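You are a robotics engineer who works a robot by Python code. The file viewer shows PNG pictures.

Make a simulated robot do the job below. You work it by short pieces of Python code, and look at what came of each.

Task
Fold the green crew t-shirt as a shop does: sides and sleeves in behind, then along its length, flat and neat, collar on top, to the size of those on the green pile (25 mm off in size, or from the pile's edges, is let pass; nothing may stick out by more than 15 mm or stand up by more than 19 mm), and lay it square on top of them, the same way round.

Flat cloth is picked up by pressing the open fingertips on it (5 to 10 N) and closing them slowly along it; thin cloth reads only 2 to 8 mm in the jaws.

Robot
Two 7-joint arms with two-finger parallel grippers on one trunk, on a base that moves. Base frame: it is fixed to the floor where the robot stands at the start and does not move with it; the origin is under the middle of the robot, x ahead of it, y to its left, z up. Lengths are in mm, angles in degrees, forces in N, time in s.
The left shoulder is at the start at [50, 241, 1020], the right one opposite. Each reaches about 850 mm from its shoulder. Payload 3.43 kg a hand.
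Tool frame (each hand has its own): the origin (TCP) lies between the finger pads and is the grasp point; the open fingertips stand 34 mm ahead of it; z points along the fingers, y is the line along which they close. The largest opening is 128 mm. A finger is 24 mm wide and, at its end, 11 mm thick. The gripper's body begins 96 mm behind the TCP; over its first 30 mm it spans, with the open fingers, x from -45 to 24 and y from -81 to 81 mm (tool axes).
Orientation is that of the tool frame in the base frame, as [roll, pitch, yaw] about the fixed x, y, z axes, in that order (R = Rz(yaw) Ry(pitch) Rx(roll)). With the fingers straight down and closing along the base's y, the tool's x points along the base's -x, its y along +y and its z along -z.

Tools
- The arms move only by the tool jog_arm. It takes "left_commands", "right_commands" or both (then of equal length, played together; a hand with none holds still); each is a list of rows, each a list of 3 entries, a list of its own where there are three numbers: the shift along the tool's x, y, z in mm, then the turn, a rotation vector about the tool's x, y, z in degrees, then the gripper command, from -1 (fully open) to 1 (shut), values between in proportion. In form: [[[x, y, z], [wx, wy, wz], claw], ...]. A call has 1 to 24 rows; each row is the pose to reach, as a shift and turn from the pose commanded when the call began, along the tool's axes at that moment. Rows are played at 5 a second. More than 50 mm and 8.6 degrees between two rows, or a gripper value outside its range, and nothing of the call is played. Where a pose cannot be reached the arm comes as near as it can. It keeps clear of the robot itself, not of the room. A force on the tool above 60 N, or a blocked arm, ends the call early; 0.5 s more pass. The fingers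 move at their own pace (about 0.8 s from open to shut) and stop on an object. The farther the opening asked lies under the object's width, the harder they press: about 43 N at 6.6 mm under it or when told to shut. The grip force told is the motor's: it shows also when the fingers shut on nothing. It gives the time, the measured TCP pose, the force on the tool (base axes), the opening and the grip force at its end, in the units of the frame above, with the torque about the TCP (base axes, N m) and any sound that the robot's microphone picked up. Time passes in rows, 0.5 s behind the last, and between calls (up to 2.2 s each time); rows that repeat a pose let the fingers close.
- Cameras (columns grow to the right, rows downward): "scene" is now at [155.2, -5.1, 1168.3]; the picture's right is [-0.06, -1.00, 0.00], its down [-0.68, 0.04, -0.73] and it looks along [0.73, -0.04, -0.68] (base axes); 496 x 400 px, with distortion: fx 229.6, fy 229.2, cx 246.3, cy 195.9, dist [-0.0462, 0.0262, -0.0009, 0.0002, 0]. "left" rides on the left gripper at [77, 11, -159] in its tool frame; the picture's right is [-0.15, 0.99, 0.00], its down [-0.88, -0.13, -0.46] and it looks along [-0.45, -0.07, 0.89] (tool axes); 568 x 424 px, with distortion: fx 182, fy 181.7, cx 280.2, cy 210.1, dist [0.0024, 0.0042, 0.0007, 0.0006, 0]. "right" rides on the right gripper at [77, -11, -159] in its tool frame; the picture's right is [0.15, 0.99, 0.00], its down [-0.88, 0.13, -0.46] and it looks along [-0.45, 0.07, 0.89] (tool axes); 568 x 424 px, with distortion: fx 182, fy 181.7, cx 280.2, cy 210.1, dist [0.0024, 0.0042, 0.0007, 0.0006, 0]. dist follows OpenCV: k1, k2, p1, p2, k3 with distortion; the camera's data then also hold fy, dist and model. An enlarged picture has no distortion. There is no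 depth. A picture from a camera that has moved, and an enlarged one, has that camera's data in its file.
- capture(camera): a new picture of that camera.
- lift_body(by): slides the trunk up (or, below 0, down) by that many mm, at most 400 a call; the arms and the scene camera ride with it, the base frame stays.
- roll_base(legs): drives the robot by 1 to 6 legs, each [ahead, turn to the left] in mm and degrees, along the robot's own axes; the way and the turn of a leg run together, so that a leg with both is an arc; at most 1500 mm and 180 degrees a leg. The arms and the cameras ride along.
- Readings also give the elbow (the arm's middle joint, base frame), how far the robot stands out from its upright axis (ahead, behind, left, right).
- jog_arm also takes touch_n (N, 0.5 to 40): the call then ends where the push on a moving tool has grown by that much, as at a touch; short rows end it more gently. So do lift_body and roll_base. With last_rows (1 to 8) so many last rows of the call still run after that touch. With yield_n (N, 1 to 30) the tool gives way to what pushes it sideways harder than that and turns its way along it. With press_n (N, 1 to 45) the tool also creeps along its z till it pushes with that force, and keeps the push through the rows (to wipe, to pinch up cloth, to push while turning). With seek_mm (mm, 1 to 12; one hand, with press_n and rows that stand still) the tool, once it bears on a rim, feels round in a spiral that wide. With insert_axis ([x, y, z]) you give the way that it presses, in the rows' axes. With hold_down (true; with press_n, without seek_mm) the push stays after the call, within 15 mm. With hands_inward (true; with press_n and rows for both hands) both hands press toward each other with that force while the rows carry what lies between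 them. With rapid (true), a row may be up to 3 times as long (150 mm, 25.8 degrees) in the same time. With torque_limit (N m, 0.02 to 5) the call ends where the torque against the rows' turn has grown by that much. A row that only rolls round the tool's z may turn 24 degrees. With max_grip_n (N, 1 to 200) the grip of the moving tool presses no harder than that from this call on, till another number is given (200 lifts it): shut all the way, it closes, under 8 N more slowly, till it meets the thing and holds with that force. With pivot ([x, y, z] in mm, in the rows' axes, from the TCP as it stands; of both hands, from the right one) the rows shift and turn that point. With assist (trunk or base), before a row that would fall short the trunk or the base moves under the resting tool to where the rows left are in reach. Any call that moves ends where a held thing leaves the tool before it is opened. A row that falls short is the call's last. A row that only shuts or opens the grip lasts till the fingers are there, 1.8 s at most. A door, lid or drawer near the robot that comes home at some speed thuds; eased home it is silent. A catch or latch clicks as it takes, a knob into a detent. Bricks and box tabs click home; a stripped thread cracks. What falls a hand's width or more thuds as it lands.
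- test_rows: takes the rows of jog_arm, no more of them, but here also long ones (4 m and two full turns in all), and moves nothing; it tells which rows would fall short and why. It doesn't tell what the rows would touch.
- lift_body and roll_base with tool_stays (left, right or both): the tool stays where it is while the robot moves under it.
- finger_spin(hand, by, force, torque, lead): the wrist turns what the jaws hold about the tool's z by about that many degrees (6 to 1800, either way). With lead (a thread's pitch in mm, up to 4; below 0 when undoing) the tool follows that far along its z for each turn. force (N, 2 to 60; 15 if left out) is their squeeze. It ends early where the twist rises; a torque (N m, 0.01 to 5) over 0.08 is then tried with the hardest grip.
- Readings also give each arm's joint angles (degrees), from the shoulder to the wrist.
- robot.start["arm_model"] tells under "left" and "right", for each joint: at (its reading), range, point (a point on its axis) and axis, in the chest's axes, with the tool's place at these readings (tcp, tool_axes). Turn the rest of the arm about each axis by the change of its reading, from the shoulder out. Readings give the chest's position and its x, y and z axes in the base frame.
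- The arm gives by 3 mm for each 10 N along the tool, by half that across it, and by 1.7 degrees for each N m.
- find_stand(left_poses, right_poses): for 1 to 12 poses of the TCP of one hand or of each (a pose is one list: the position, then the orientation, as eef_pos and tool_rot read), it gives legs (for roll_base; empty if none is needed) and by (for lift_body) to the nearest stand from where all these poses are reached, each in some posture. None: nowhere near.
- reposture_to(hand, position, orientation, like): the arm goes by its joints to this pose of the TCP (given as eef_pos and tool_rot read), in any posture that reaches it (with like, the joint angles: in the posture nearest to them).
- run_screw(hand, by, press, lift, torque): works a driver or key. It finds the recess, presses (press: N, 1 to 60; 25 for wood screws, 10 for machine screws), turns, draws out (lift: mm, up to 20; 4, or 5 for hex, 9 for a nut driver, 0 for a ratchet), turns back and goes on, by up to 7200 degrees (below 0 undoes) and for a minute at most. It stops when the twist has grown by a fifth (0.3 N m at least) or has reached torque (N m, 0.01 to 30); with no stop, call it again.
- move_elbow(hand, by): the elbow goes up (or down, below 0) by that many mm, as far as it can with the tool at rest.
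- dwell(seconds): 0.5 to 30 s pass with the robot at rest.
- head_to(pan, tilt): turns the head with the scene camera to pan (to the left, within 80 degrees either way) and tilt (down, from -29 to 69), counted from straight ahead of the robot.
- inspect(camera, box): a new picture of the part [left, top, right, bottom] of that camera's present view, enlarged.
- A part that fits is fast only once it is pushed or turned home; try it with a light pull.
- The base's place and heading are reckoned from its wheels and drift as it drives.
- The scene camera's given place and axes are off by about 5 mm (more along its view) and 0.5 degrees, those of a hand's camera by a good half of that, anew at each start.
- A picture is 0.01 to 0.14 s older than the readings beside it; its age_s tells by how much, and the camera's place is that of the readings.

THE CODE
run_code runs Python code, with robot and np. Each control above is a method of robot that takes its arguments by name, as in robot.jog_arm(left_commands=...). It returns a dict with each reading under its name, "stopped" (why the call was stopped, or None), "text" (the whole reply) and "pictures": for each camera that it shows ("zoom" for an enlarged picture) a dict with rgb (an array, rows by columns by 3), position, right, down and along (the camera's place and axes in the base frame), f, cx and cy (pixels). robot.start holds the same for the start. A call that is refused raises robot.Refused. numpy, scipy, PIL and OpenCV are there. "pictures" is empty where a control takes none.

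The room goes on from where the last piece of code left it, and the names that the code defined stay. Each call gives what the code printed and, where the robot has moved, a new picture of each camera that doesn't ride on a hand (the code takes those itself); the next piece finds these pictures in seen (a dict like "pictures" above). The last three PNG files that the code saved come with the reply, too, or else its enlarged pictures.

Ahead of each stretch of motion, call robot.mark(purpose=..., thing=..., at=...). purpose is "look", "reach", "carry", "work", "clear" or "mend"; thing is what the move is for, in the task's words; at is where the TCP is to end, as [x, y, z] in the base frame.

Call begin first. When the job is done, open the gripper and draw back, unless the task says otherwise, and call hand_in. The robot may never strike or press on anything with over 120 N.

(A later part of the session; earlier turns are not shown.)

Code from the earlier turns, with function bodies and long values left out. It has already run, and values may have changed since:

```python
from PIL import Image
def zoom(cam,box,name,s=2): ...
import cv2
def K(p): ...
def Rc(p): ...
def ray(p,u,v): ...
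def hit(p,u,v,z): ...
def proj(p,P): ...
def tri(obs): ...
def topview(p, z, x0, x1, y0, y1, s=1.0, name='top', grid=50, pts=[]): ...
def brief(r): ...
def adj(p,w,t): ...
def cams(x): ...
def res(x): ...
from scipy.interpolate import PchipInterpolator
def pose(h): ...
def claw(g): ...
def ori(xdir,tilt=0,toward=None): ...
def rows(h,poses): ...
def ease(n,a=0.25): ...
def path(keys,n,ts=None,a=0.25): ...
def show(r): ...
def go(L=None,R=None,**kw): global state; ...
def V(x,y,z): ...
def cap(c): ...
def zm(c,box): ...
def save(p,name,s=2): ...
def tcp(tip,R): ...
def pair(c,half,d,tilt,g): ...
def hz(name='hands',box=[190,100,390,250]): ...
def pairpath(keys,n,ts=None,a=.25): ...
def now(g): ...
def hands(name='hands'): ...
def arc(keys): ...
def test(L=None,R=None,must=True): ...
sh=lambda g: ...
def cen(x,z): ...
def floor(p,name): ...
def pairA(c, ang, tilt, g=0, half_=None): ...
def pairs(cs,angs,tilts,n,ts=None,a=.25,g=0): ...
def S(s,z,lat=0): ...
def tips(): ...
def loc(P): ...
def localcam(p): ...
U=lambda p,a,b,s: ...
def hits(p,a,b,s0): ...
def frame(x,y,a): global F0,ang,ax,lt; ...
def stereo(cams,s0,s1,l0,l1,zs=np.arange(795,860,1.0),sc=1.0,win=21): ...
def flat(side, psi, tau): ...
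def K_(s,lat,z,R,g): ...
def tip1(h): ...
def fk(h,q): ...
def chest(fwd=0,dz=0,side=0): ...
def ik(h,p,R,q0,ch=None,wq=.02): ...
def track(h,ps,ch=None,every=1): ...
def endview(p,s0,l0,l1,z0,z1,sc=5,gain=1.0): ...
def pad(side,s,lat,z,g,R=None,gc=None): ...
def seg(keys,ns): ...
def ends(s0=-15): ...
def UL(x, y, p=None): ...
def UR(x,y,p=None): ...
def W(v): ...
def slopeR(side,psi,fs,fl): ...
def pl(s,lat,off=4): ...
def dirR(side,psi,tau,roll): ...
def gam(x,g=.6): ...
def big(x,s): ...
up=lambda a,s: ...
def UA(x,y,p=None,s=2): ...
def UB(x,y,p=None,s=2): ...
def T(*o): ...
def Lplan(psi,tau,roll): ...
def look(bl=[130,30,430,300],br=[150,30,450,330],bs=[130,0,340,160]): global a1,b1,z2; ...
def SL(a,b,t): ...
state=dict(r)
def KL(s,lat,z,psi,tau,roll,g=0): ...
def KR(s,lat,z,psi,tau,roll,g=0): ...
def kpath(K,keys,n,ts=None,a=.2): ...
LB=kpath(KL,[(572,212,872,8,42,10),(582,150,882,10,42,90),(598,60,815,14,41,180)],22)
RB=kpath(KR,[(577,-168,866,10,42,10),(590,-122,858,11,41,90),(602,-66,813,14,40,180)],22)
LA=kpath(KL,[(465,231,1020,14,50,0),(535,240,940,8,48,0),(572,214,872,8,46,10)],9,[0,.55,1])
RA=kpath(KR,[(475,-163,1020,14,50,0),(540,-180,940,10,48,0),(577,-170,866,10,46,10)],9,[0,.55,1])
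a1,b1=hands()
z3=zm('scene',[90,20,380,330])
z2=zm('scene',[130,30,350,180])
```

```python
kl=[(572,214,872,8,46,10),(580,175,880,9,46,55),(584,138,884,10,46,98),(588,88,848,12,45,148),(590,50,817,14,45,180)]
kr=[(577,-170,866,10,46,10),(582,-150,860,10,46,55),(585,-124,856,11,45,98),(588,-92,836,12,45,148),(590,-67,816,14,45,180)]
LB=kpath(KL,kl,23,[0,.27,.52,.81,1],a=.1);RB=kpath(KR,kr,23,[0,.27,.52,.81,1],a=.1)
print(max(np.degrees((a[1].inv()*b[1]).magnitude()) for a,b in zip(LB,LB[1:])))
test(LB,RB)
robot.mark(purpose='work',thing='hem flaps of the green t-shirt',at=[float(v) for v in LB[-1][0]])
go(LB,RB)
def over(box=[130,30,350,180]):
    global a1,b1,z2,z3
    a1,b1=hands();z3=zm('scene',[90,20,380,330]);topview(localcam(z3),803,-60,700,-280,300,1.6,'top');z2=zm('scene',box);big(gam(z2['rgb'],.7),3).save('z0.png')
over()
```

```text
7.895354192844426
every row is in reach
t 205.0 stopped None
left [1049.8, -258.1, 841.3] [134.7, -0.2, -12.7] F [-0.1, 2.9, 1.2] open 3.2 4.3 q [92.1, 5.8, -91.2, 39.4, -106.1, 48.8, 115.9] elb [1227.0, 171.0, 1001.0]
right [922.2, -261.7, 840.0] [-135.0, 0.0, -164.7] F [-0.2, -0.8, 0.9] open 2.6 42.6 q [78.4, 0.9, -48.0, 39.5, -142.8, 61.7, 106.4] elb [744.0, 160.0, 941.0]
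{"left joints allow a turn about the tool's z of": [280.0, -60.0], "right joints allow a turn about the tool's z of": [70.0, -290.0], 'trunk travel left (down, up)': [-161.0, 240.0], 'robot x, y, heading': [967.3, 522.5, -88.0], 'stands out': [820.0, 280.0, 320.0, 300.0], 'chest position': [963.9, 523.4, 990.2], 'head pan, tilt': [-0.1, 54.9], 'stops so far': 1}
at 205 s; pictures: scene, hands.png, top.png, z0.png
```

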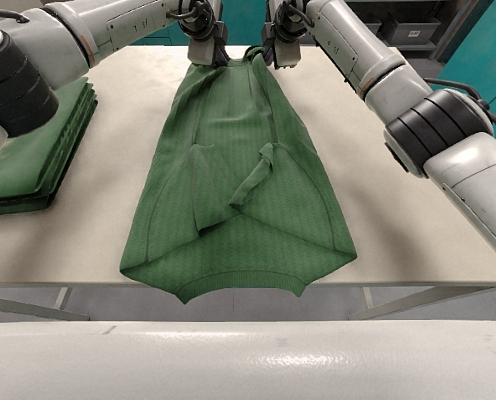

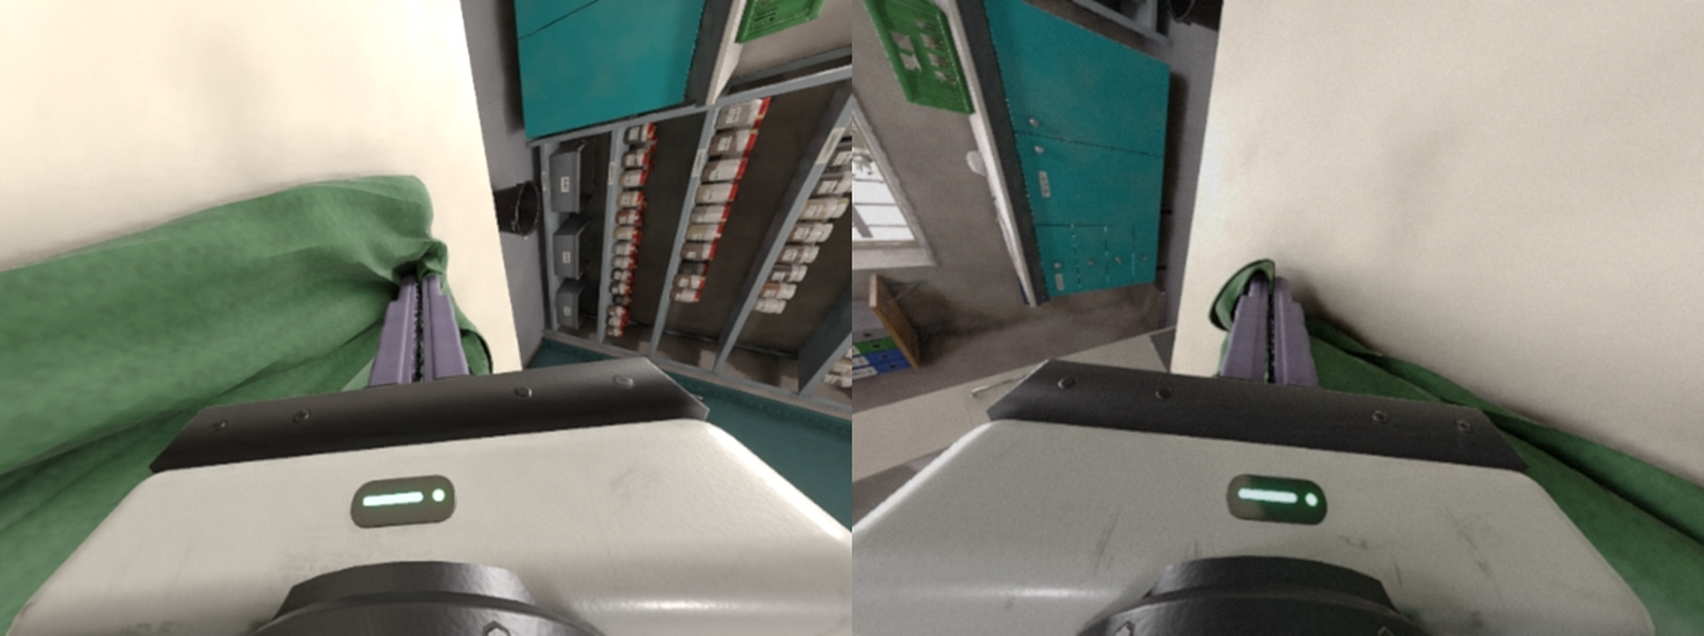

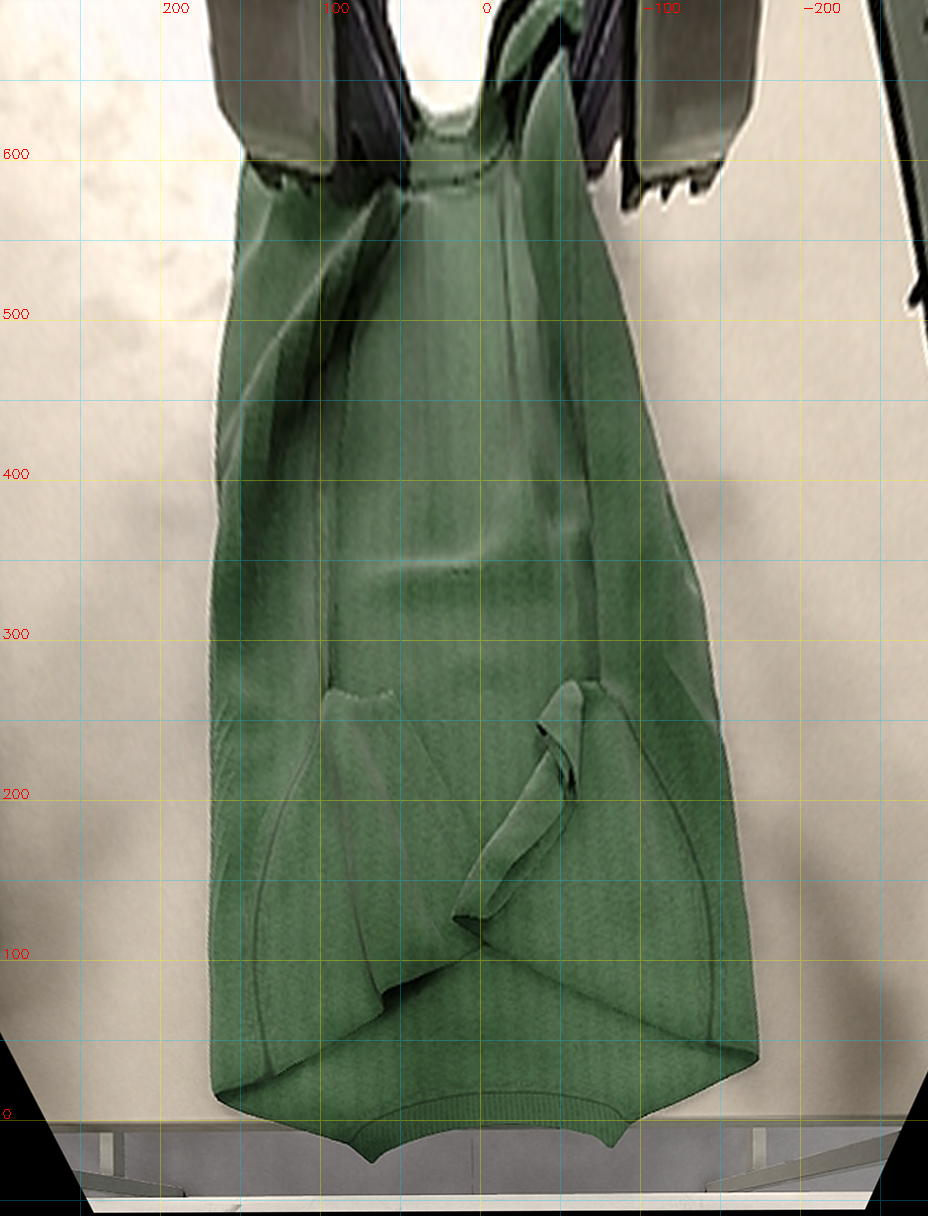

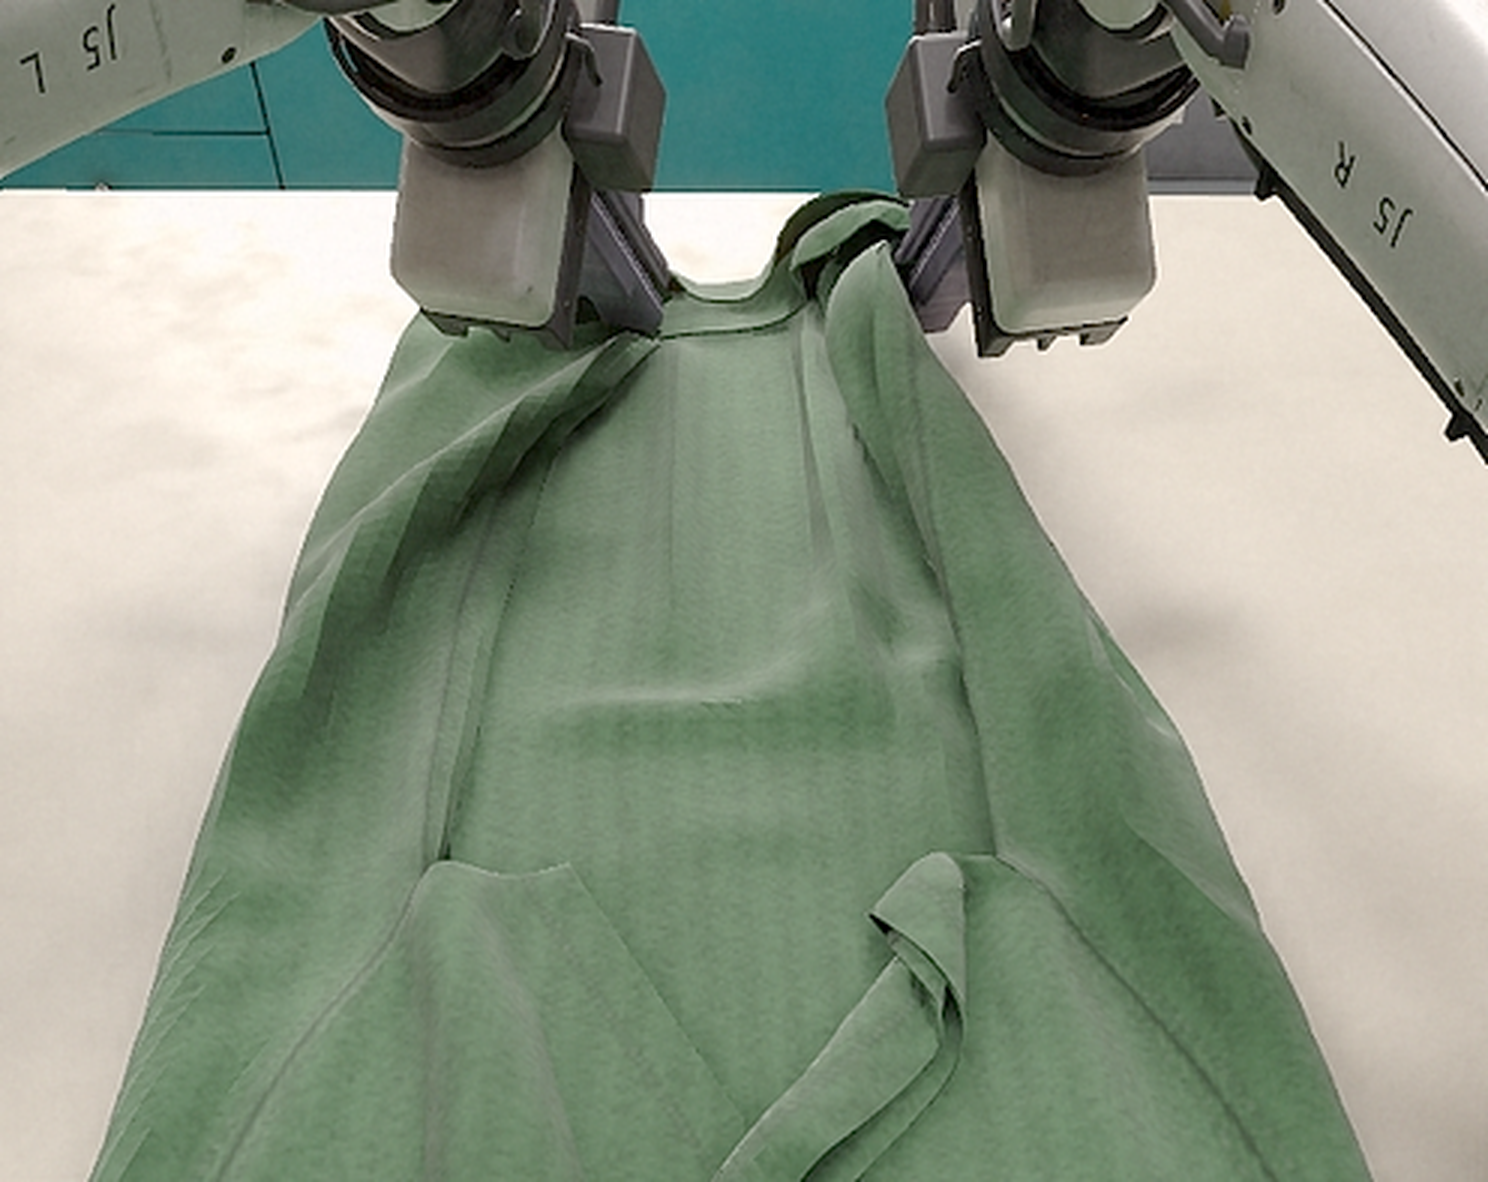

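```python
kl=[(590,50,817,14,45,180),(572,110,868,12,47,120),(560,180,900,9,49,55),(562,224,890,8,50,0)]
kr=[(590,-67,816,14,45,180),(576,-110,862,12,47,120),(570,-160,898,10,49,55),(574,-194,890,9,50,0)]
LB=kpath(KL,kl,24,[0,.34,.7,1],a=.08);RB=kpath(KR,kr,24,[0,.34,.7,1],a=.08)
print(max(np.degrees((a[1].inv()*b[1]).magnitude()) for a,b in zip(LB,LB[1:])))
test(LB[:-1],RB[:-1],must=False)
```

```text
7.937427518631741
every row is in reach
at 205 s; pictures: scene
```

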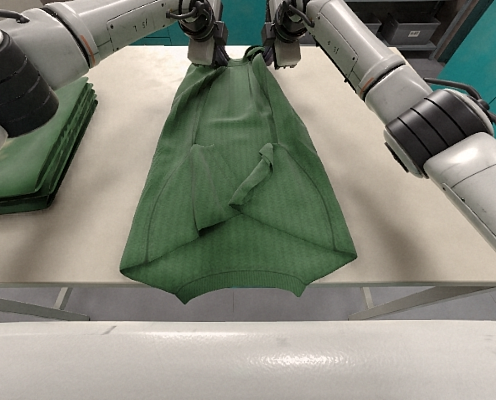

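```python
kl[-1]=(562,224,890,8,50,10);kr[-1]=(574,-194,890,9,50,10)
LB=kpath(KL,kl,23,[0,.35,.73,1],a=.08);RB=kpath(KR,kr,23,[0,.35,.73,1],a=.08)
test(LB,RB)
robot.mark(purpose='mend',thing='hem of the green t-shirt',at=[float(v) for v in LB[-1][0]])
go(LB,RB);over()
```

```text
every row is in reach
t 210.4 stopped None
left [1220.1, -229.3, 915.4] [-140.9, -6.4, -178.8] F [0.0, 1.8, 0.0] open 3.2 4.3 q [102.6, 25.4, -94.4, 49.0, -93.3, 60.1, -62.3] elb [1330.0, 202.0, 1052.0]
right [795.4, -250.8, 916.3] [140.2, -6.3, 2.7] F [1.3, 0.6, 0.2] open 2.6 42.4 q [92.4, 18.2, -68.1, 45.4, -116.3, 69.0, -62.9] elb [654.0, 164.0, 1011.0]
{"left joints allow a turn about the tool's z of": [110.0, -230.0], "right joints allow a turn about the tool's z of": [250.0, -110.0], 'trunk travel left (down, up)': [-161.0, 240.0], 'robot x, y, heading': [967.3, 522.5, -88.0], 'stands out': [800.0, 280.0, 420.0, 390.0], 'chest position': [963.9, 523.3, 990.5], 'head pan, tilt': [-0.1, 54.9], 'stops so far': 1}
at 211 s; pictures: scene, hands.png, top.png, z0.png
```

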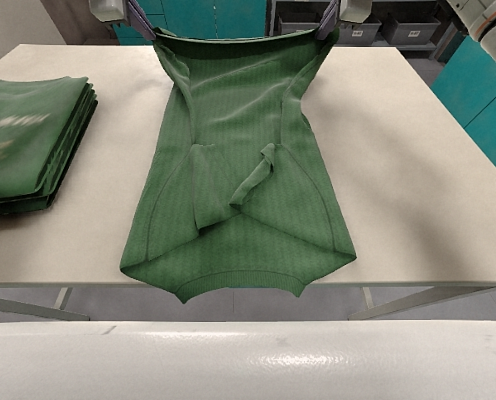

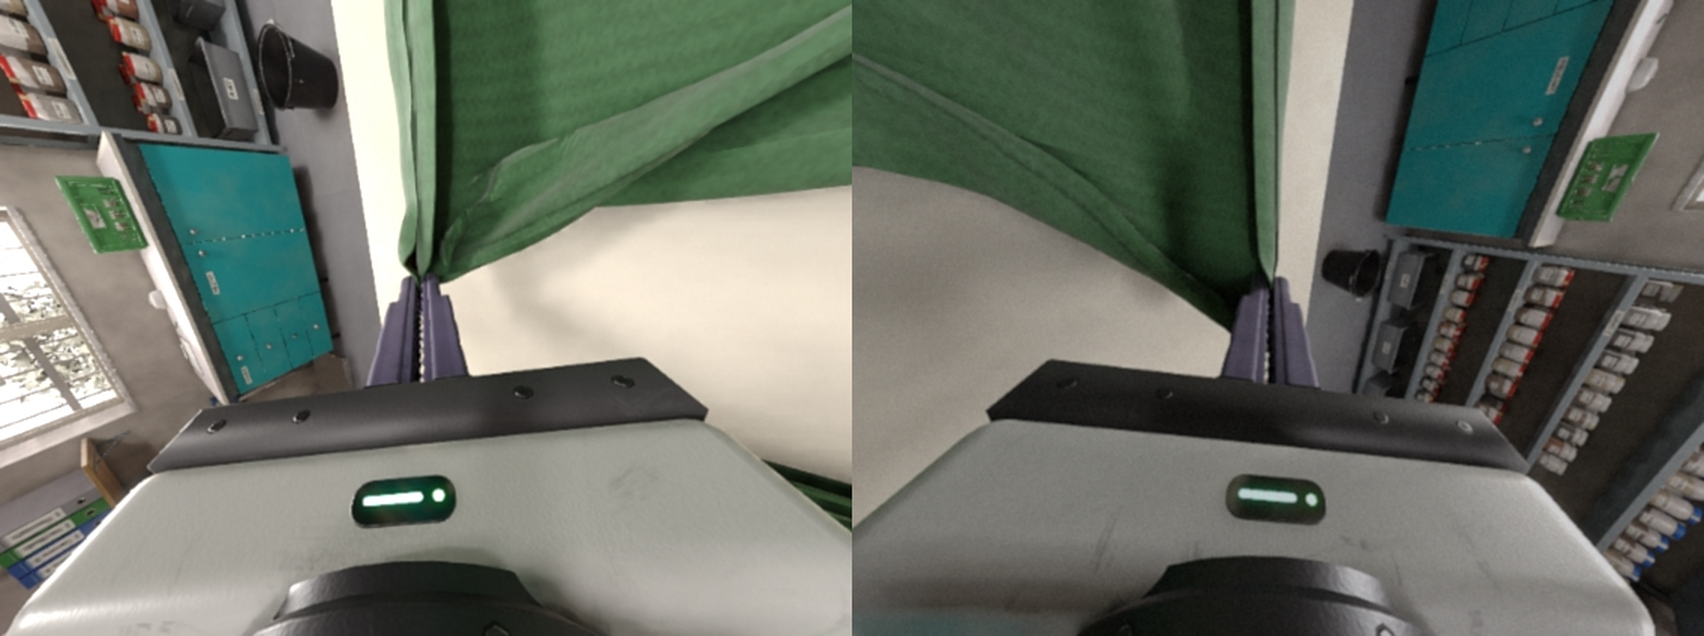

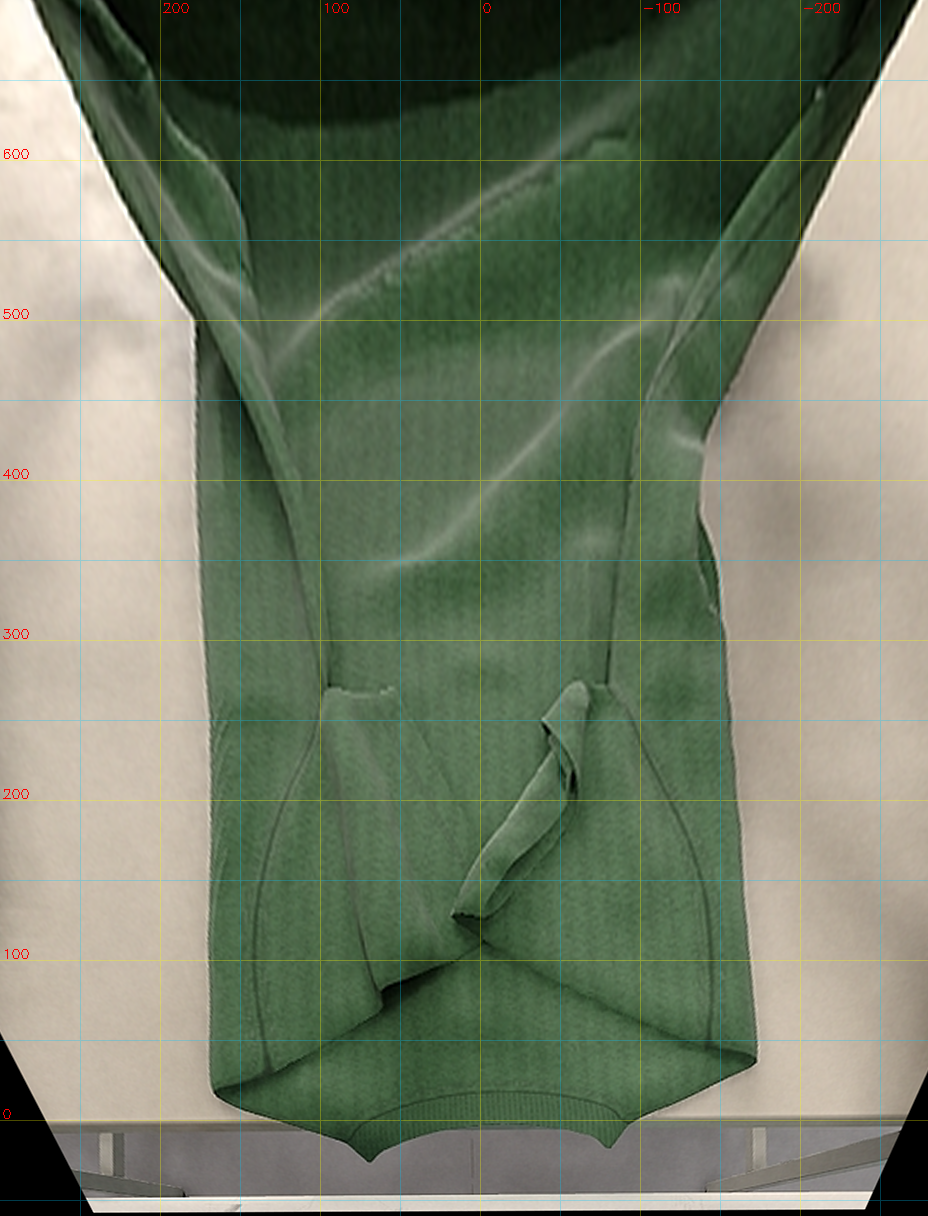

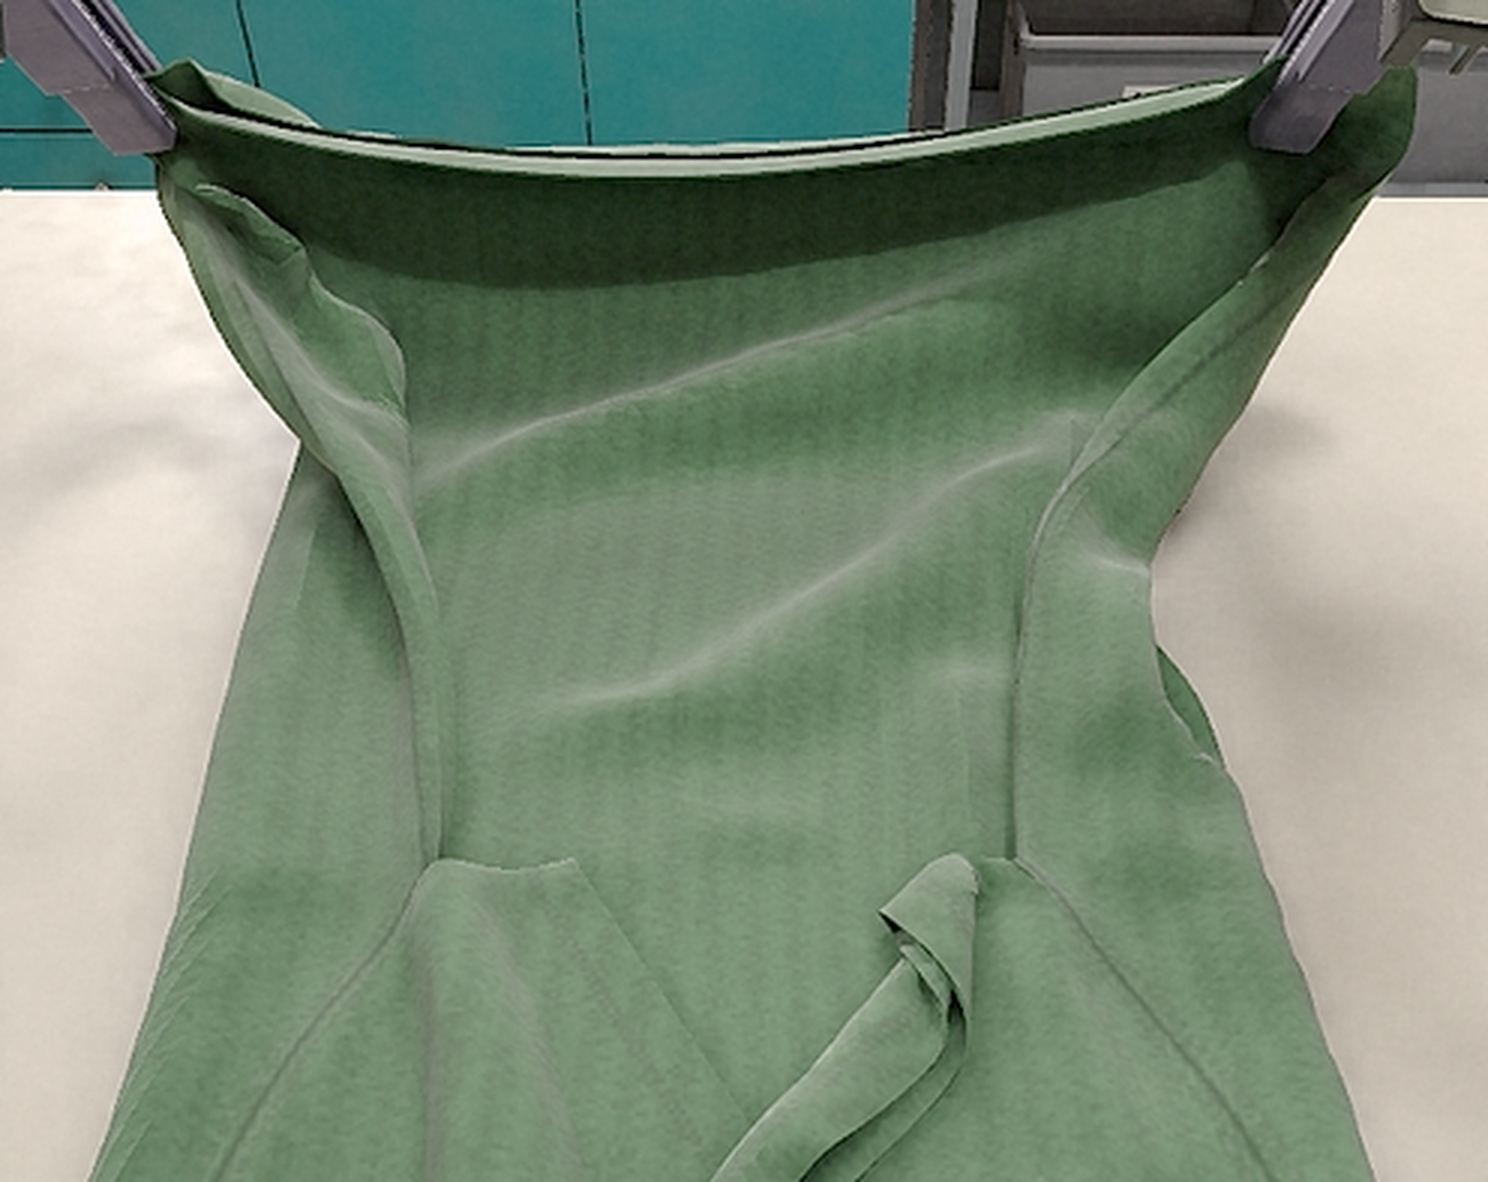

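```python
zp=zm('scene',[0,60,130,230]);big(gam(zp['rgb'],.8),3).save('z0.png');print(zp['rgb'].shape)
sc=cap('scene')
for n,(x,y,z) in dict(farR_top=(88,79,853),farR_bot=(97,101,800),nearR_bot=(53,207,800),nearR_top=(42,189,853)).items(): print(n,loc(hit(sc,x,y,z)).round())
def reach(h,s,lat,z,tau,psi=8,roll=0,ch=None):
    k=(KL if h=='left' else KR)(s,lat,z,psi,tau,roll);q,e=ik(h,k[0],k[1],np.array(state[h+'_joint angles']),ch);return q.round(),round(e,1)
for tau in(45,50,55,60):
    print(tau,reach('left',600,245,808,tau,2),reach('left',640,245,815,tau,2),reach('right',640,-175,815,tau,6))
```

```text
(394, 496, 3)
farR_top [424. 344. 853.]
farR_bot [421. 352. 800.]
nearR_bot [120. 313. 800.]
nearR_top [119. 292. 853.]
45 (array([  94.,   24.,  -98.,   45., -102.,   46.,  -63.]), np.float64(0.0)) (array([ 91.,   5., -90.,   8., -90.,  45., -90.]), np.float64(5.7)) (array([  90.,   -1.,  -70.,    8., -113.,   47.,  -86.]), np.float64(5.9))
50 (array([ 94.,  18., -95.,  33., -95.,  52., -74.]), np.float64(0.0)) (array([ 92.,   5., -91.,   8., -90.,  49., -90.]), np.float64(19.6)) (array([  91.,   -1.,  -71.,    8., -112.,   50.,  -86.]), np.float64(19.8))
55 (array([ 94.,   6., -90.,   8., -90.,  58., -89.]), np.float64(3.1)) (array([ 93.,   5., -91.,   8., -89.,  52., -89.]), np.float64(33.9)) (array([  92.,   -1.,  -72.,    8., -110.,   54.,  -86.]), np.float64(34.2))
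60 (array([ 94.,   5., -90.,   8., -90.,  61., -90.]), np.float64(18.3)) (array([ 94.,   5., -92.,   8., -89.,  56., -89.]), np.float64(48.7)) (array([  93.,   -1.,  -74.,    8., -108.,   57.,  -86.]), np.float64(49.0))
at 211 s; pictures: z0.png
```

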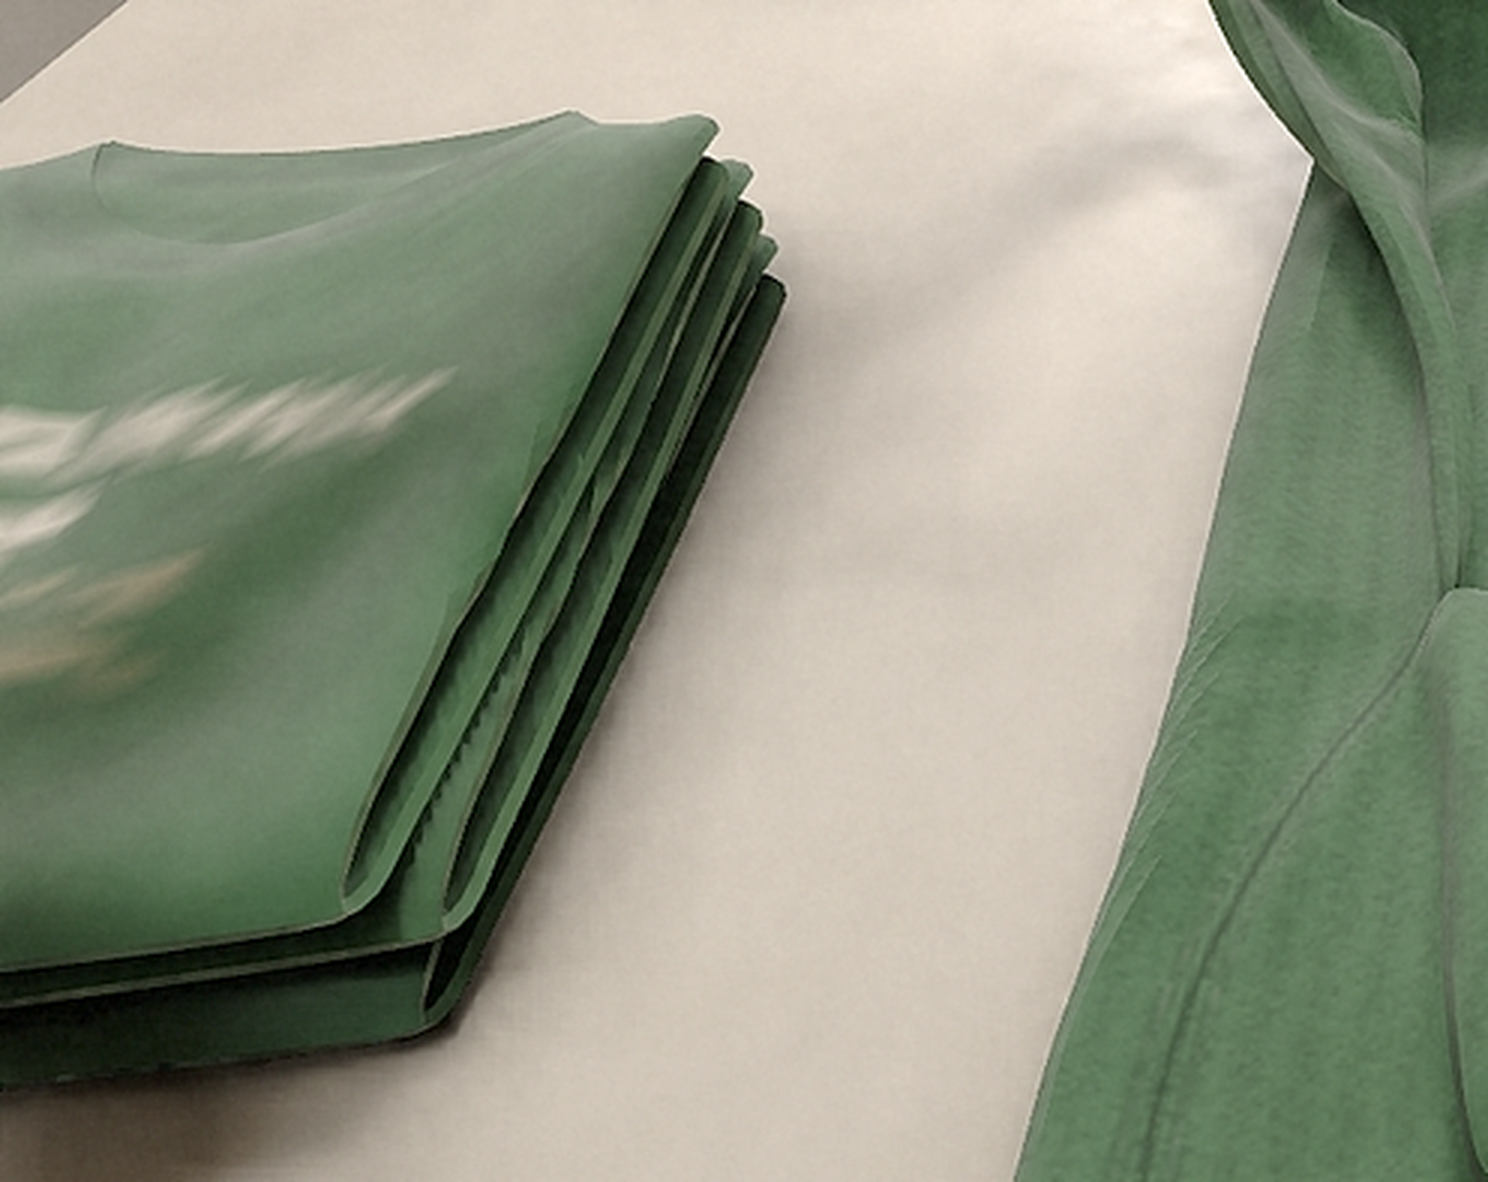

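```python
def low(K):
    def f(s,lat,z,psi,tau,roll,g):
        p,R,_=K(s,lat,z,psi,tau,roll);y=R.apply([0,1,0]);y=y*np.sign(y[2]);return (p+y*g/2,R,g)
    return f
LA=kpath(KL,[(562,224,890,8,50,10),(583,240,852,5,49,4),(597,244,814,3,48,0)],7)
RA=kpath(KR,[(574,-194,890,9,50,10),(594,-179,852,8,49,4),(606,-175,814,6,48,0)],7)
l2=[(597,244,814,3,48,0,12),(600,244,814,3,47,0,22),(610,245,814,3,45,0,24),(622,246,814,3,42,0,24),(634,247,815,3,39,0,24),(642,248,820,3,37,0,24),(640,248,845,3,38,0,24),(615,246,880,3,42,0,24),(600,244,895,3,45,0,24)]
r2=[(606,-175,814,6,48,0,12),(609,-175,814,6,47,0,22),(618,-176,814,6,44,0,24),(630,-177,814,6,41,0,24),(641,-178,815,6,38,0,24),(648,-179,820,6,36,0,24),(645,-179,845,6,37,0,24),(618,-177,880,6,42,0,24),(602,-175,895,6,45,0,24)]
LA+=[low(KL)(*k) for k in l2];RA+=[low(KR)(*k) for k in r2]
test(LA,RA)
robot.mark(purpose='clear',thing='hem of the green t-shirt',at=[float(v) for v in LA[-1][0]])
go(LA,RA);over([110,20,370,180])
```

```text
every row is in reach
t 214.6 stopped None
left [1239.2, -272.1, 928.2] [-135.0, -0.1, 178.3] F [-0.5, 1.2, -1.1] open 23.6 0.1 q [101.0, 18.0, -93.1, 32.8, -94.4, 54.9, -76.1] elb [1292.0, 188.0, 1047.0]
right [818.1, -284.4, 926.9] [134.8, 0.0, 7.4] F [0.9, -1.0, 0.7] open 24.7 0.0 q [94.8, 9.6, -70.8, 31.8, -117.2, 61.0, -72.7] elb [701.0, 158.0, 1023.0]
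{"left joints allow a turn about the tool's z of": [90.0, -250.0], "right joints allow a turn about the tool's z of": [250.0, -100.0], 'trunk travel left (down, up)': [-161.0, 240.0], 'robot x, y, heading': [967.3, 522.5, -88.0], 'stands out': [840.0, 280.0, 370.0, 340.0], 'chest position': [963.8, 523.2, 990.4], 'head pan, tilt': [-0.1, 54.9], 'stops so far': 1}
at 215 s; pictures: scene, hands.png, top.png, z0.png
```

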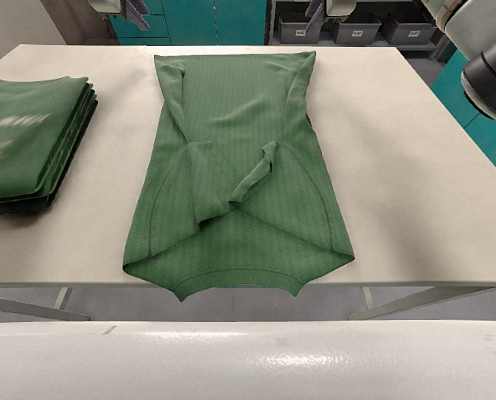

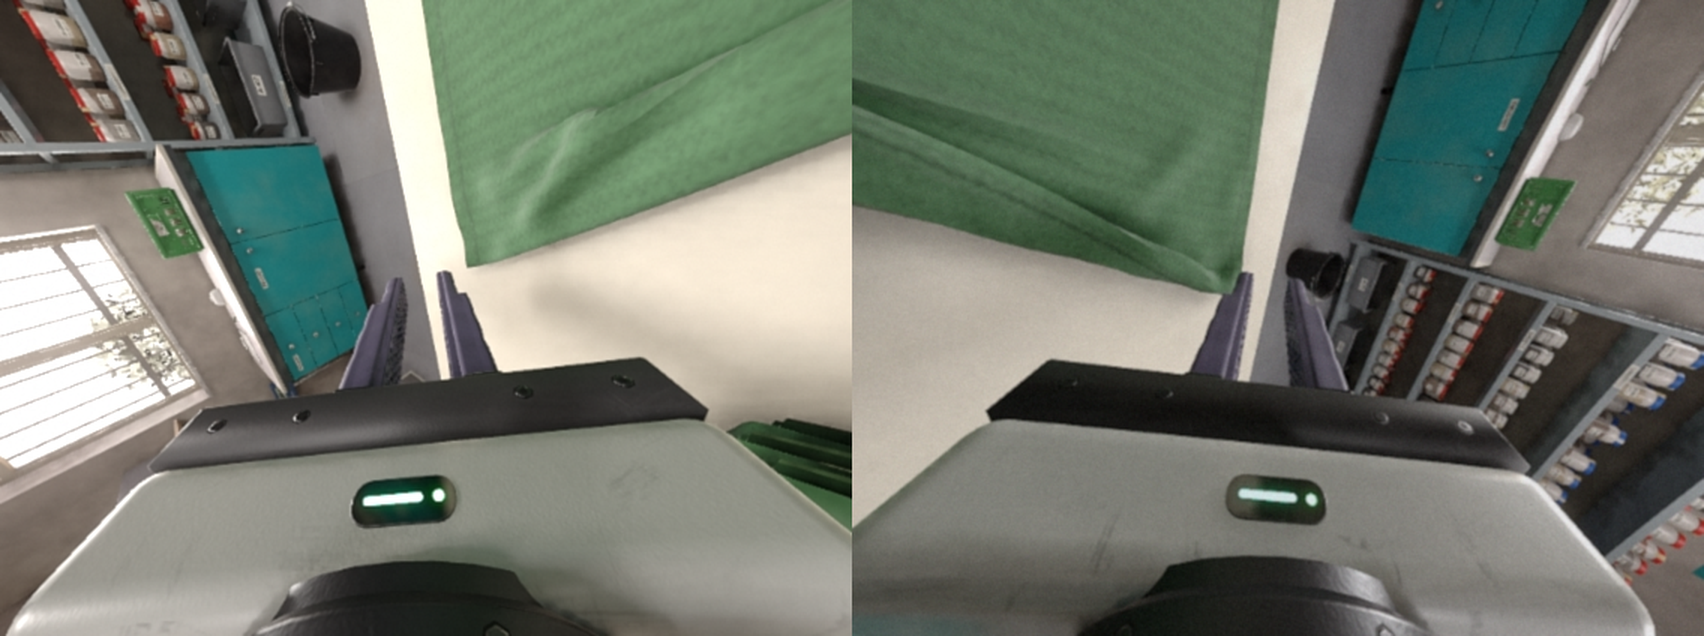

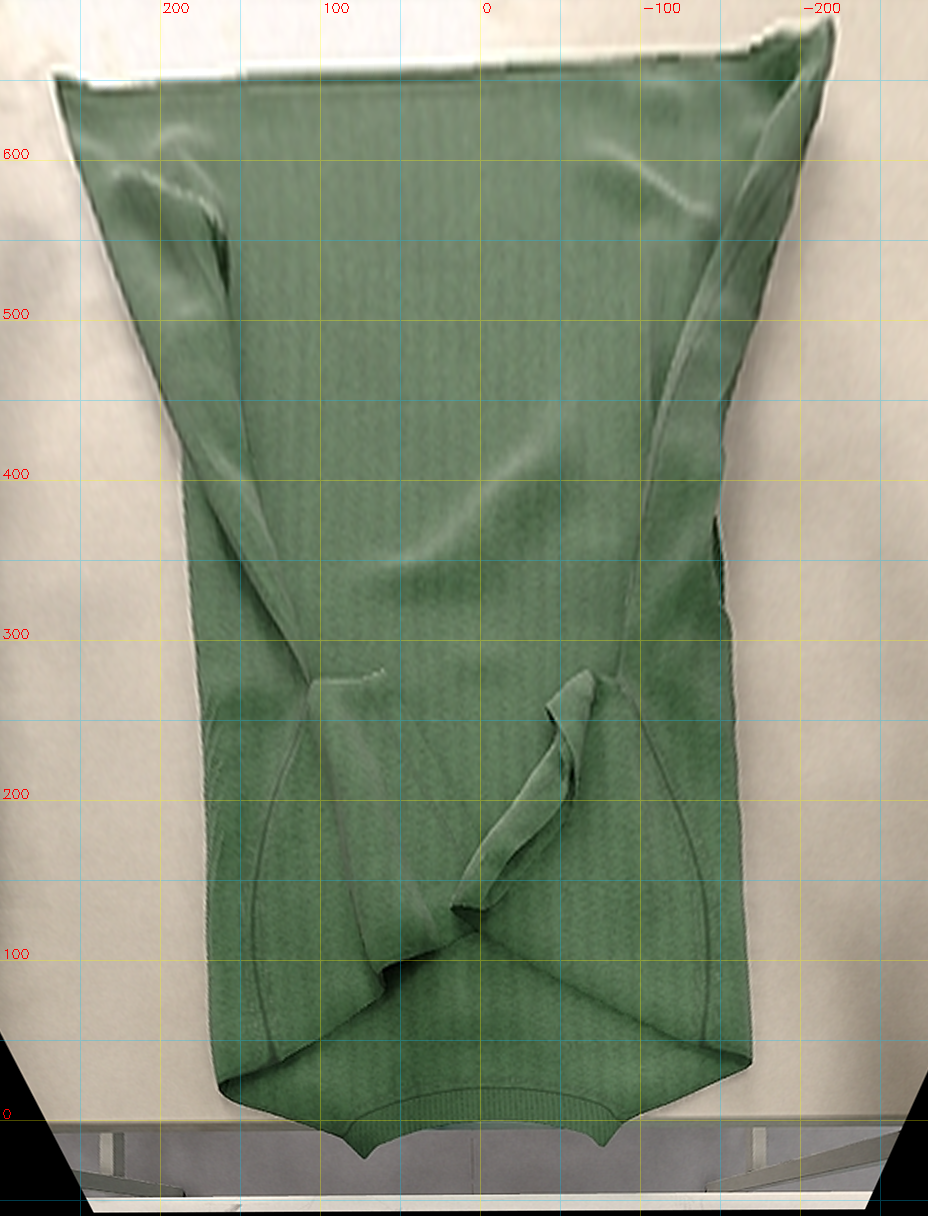

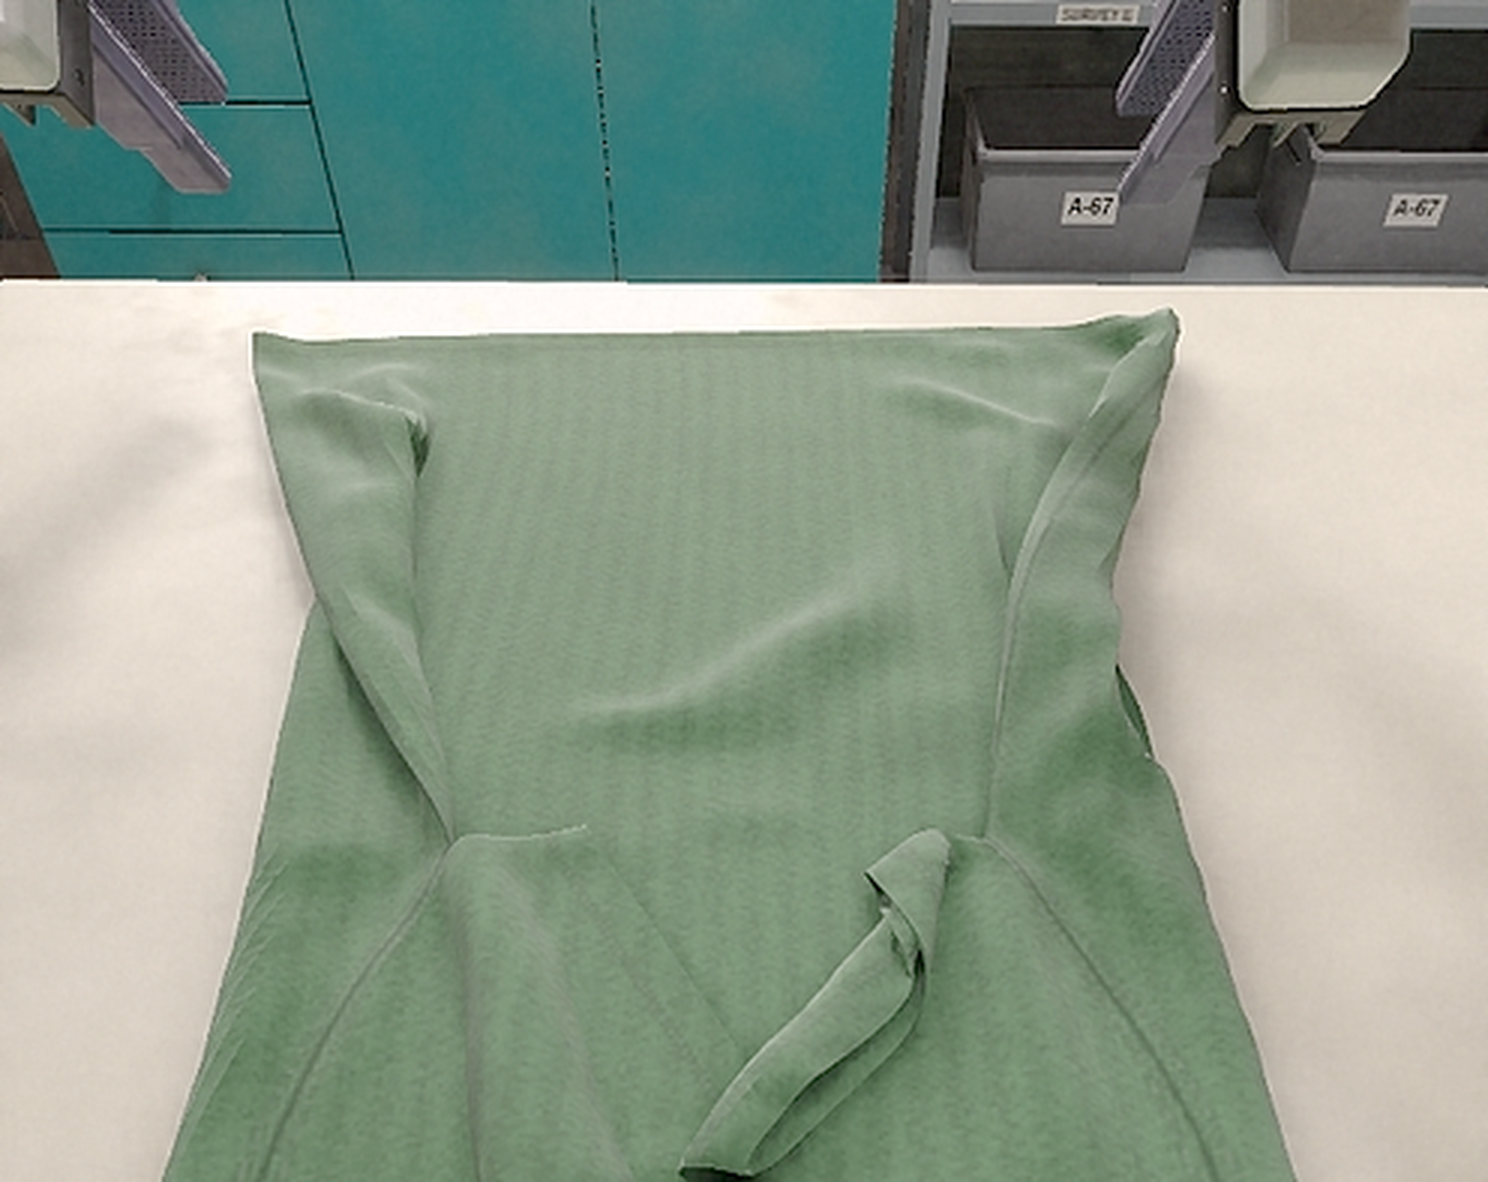

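```python
za=zm('left',[250,40,450,200]);zb=zm('right',[110,60,310,220])
Image.fromarray(gam(np.hstack([za['rgb'],zb['rgb']]),.8)).resize((int((za['rgb'].shape[1]+zb['rgb'].shape[1])*1.5),int(za['rgb'].shape[0]*1.5)),Image.LANCZOS).save('hz.png')
print(T(U(a1,468,266,1.5),U(z2,253,333,3)),T(U(b1,1231-852,293,1.5),U(z2,1174,310,3)))
ims=[topview(localcam(p),803,480,700,l0,l0+200,3,None,25) for p,l0 in((a1,110),(z2,110),(z2,-260),(b1,-260))]
def grid(im,s0,s1,l0,l1,sc,step=25):
    im=gam(im,.8).copy();ov=im.copy()
    for s in range(int(np.ceil(s0/step))*step,s1,step): r=int((s1-s)*sc);cv2.line(ov,(0,r),(im.shape[1],r),(255,255,0),1)
    for l in range(int(np.ceil(l0/step))*step,l1,step): c=int((l1-l)*sc);cv2.line(ov,(c,0),(c,im.shape[0]),(255,255,0),1)
    im=cv2.addWeighted(ov,.2,im,.8,0)
    for s in range(int(np.ceil(s0/50))*50,s1,50): cv2.putText(im,str(s),(2,int((s1-s)*sc)-2),0,.45,(255,0,0),1)
    for l in range(int(np.ceil(l0/50))*50,l1,50): cv2.putText(im,str(l),(int((l1-l)*sc)+2,12),0,.45,(255,0,0),1)
    return im
g=[grid(i,480,700,l0,l0+200,3) for i,l0 in zip(ims,(110,110,-260,-260))]
Image.fromarray(np.vstack([np.hstack([g[0],g[3]]),np.hstack([g[1],g[2]])])).save('top.png')
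```

```text
(array([636. , 258.2, 810. ]), array([1.9, 1.9])) (array([ 643.6, -209.9,  821.1]), array([0.1, 0.1]))
at 215 s; pictures: hz.png, top.png
```

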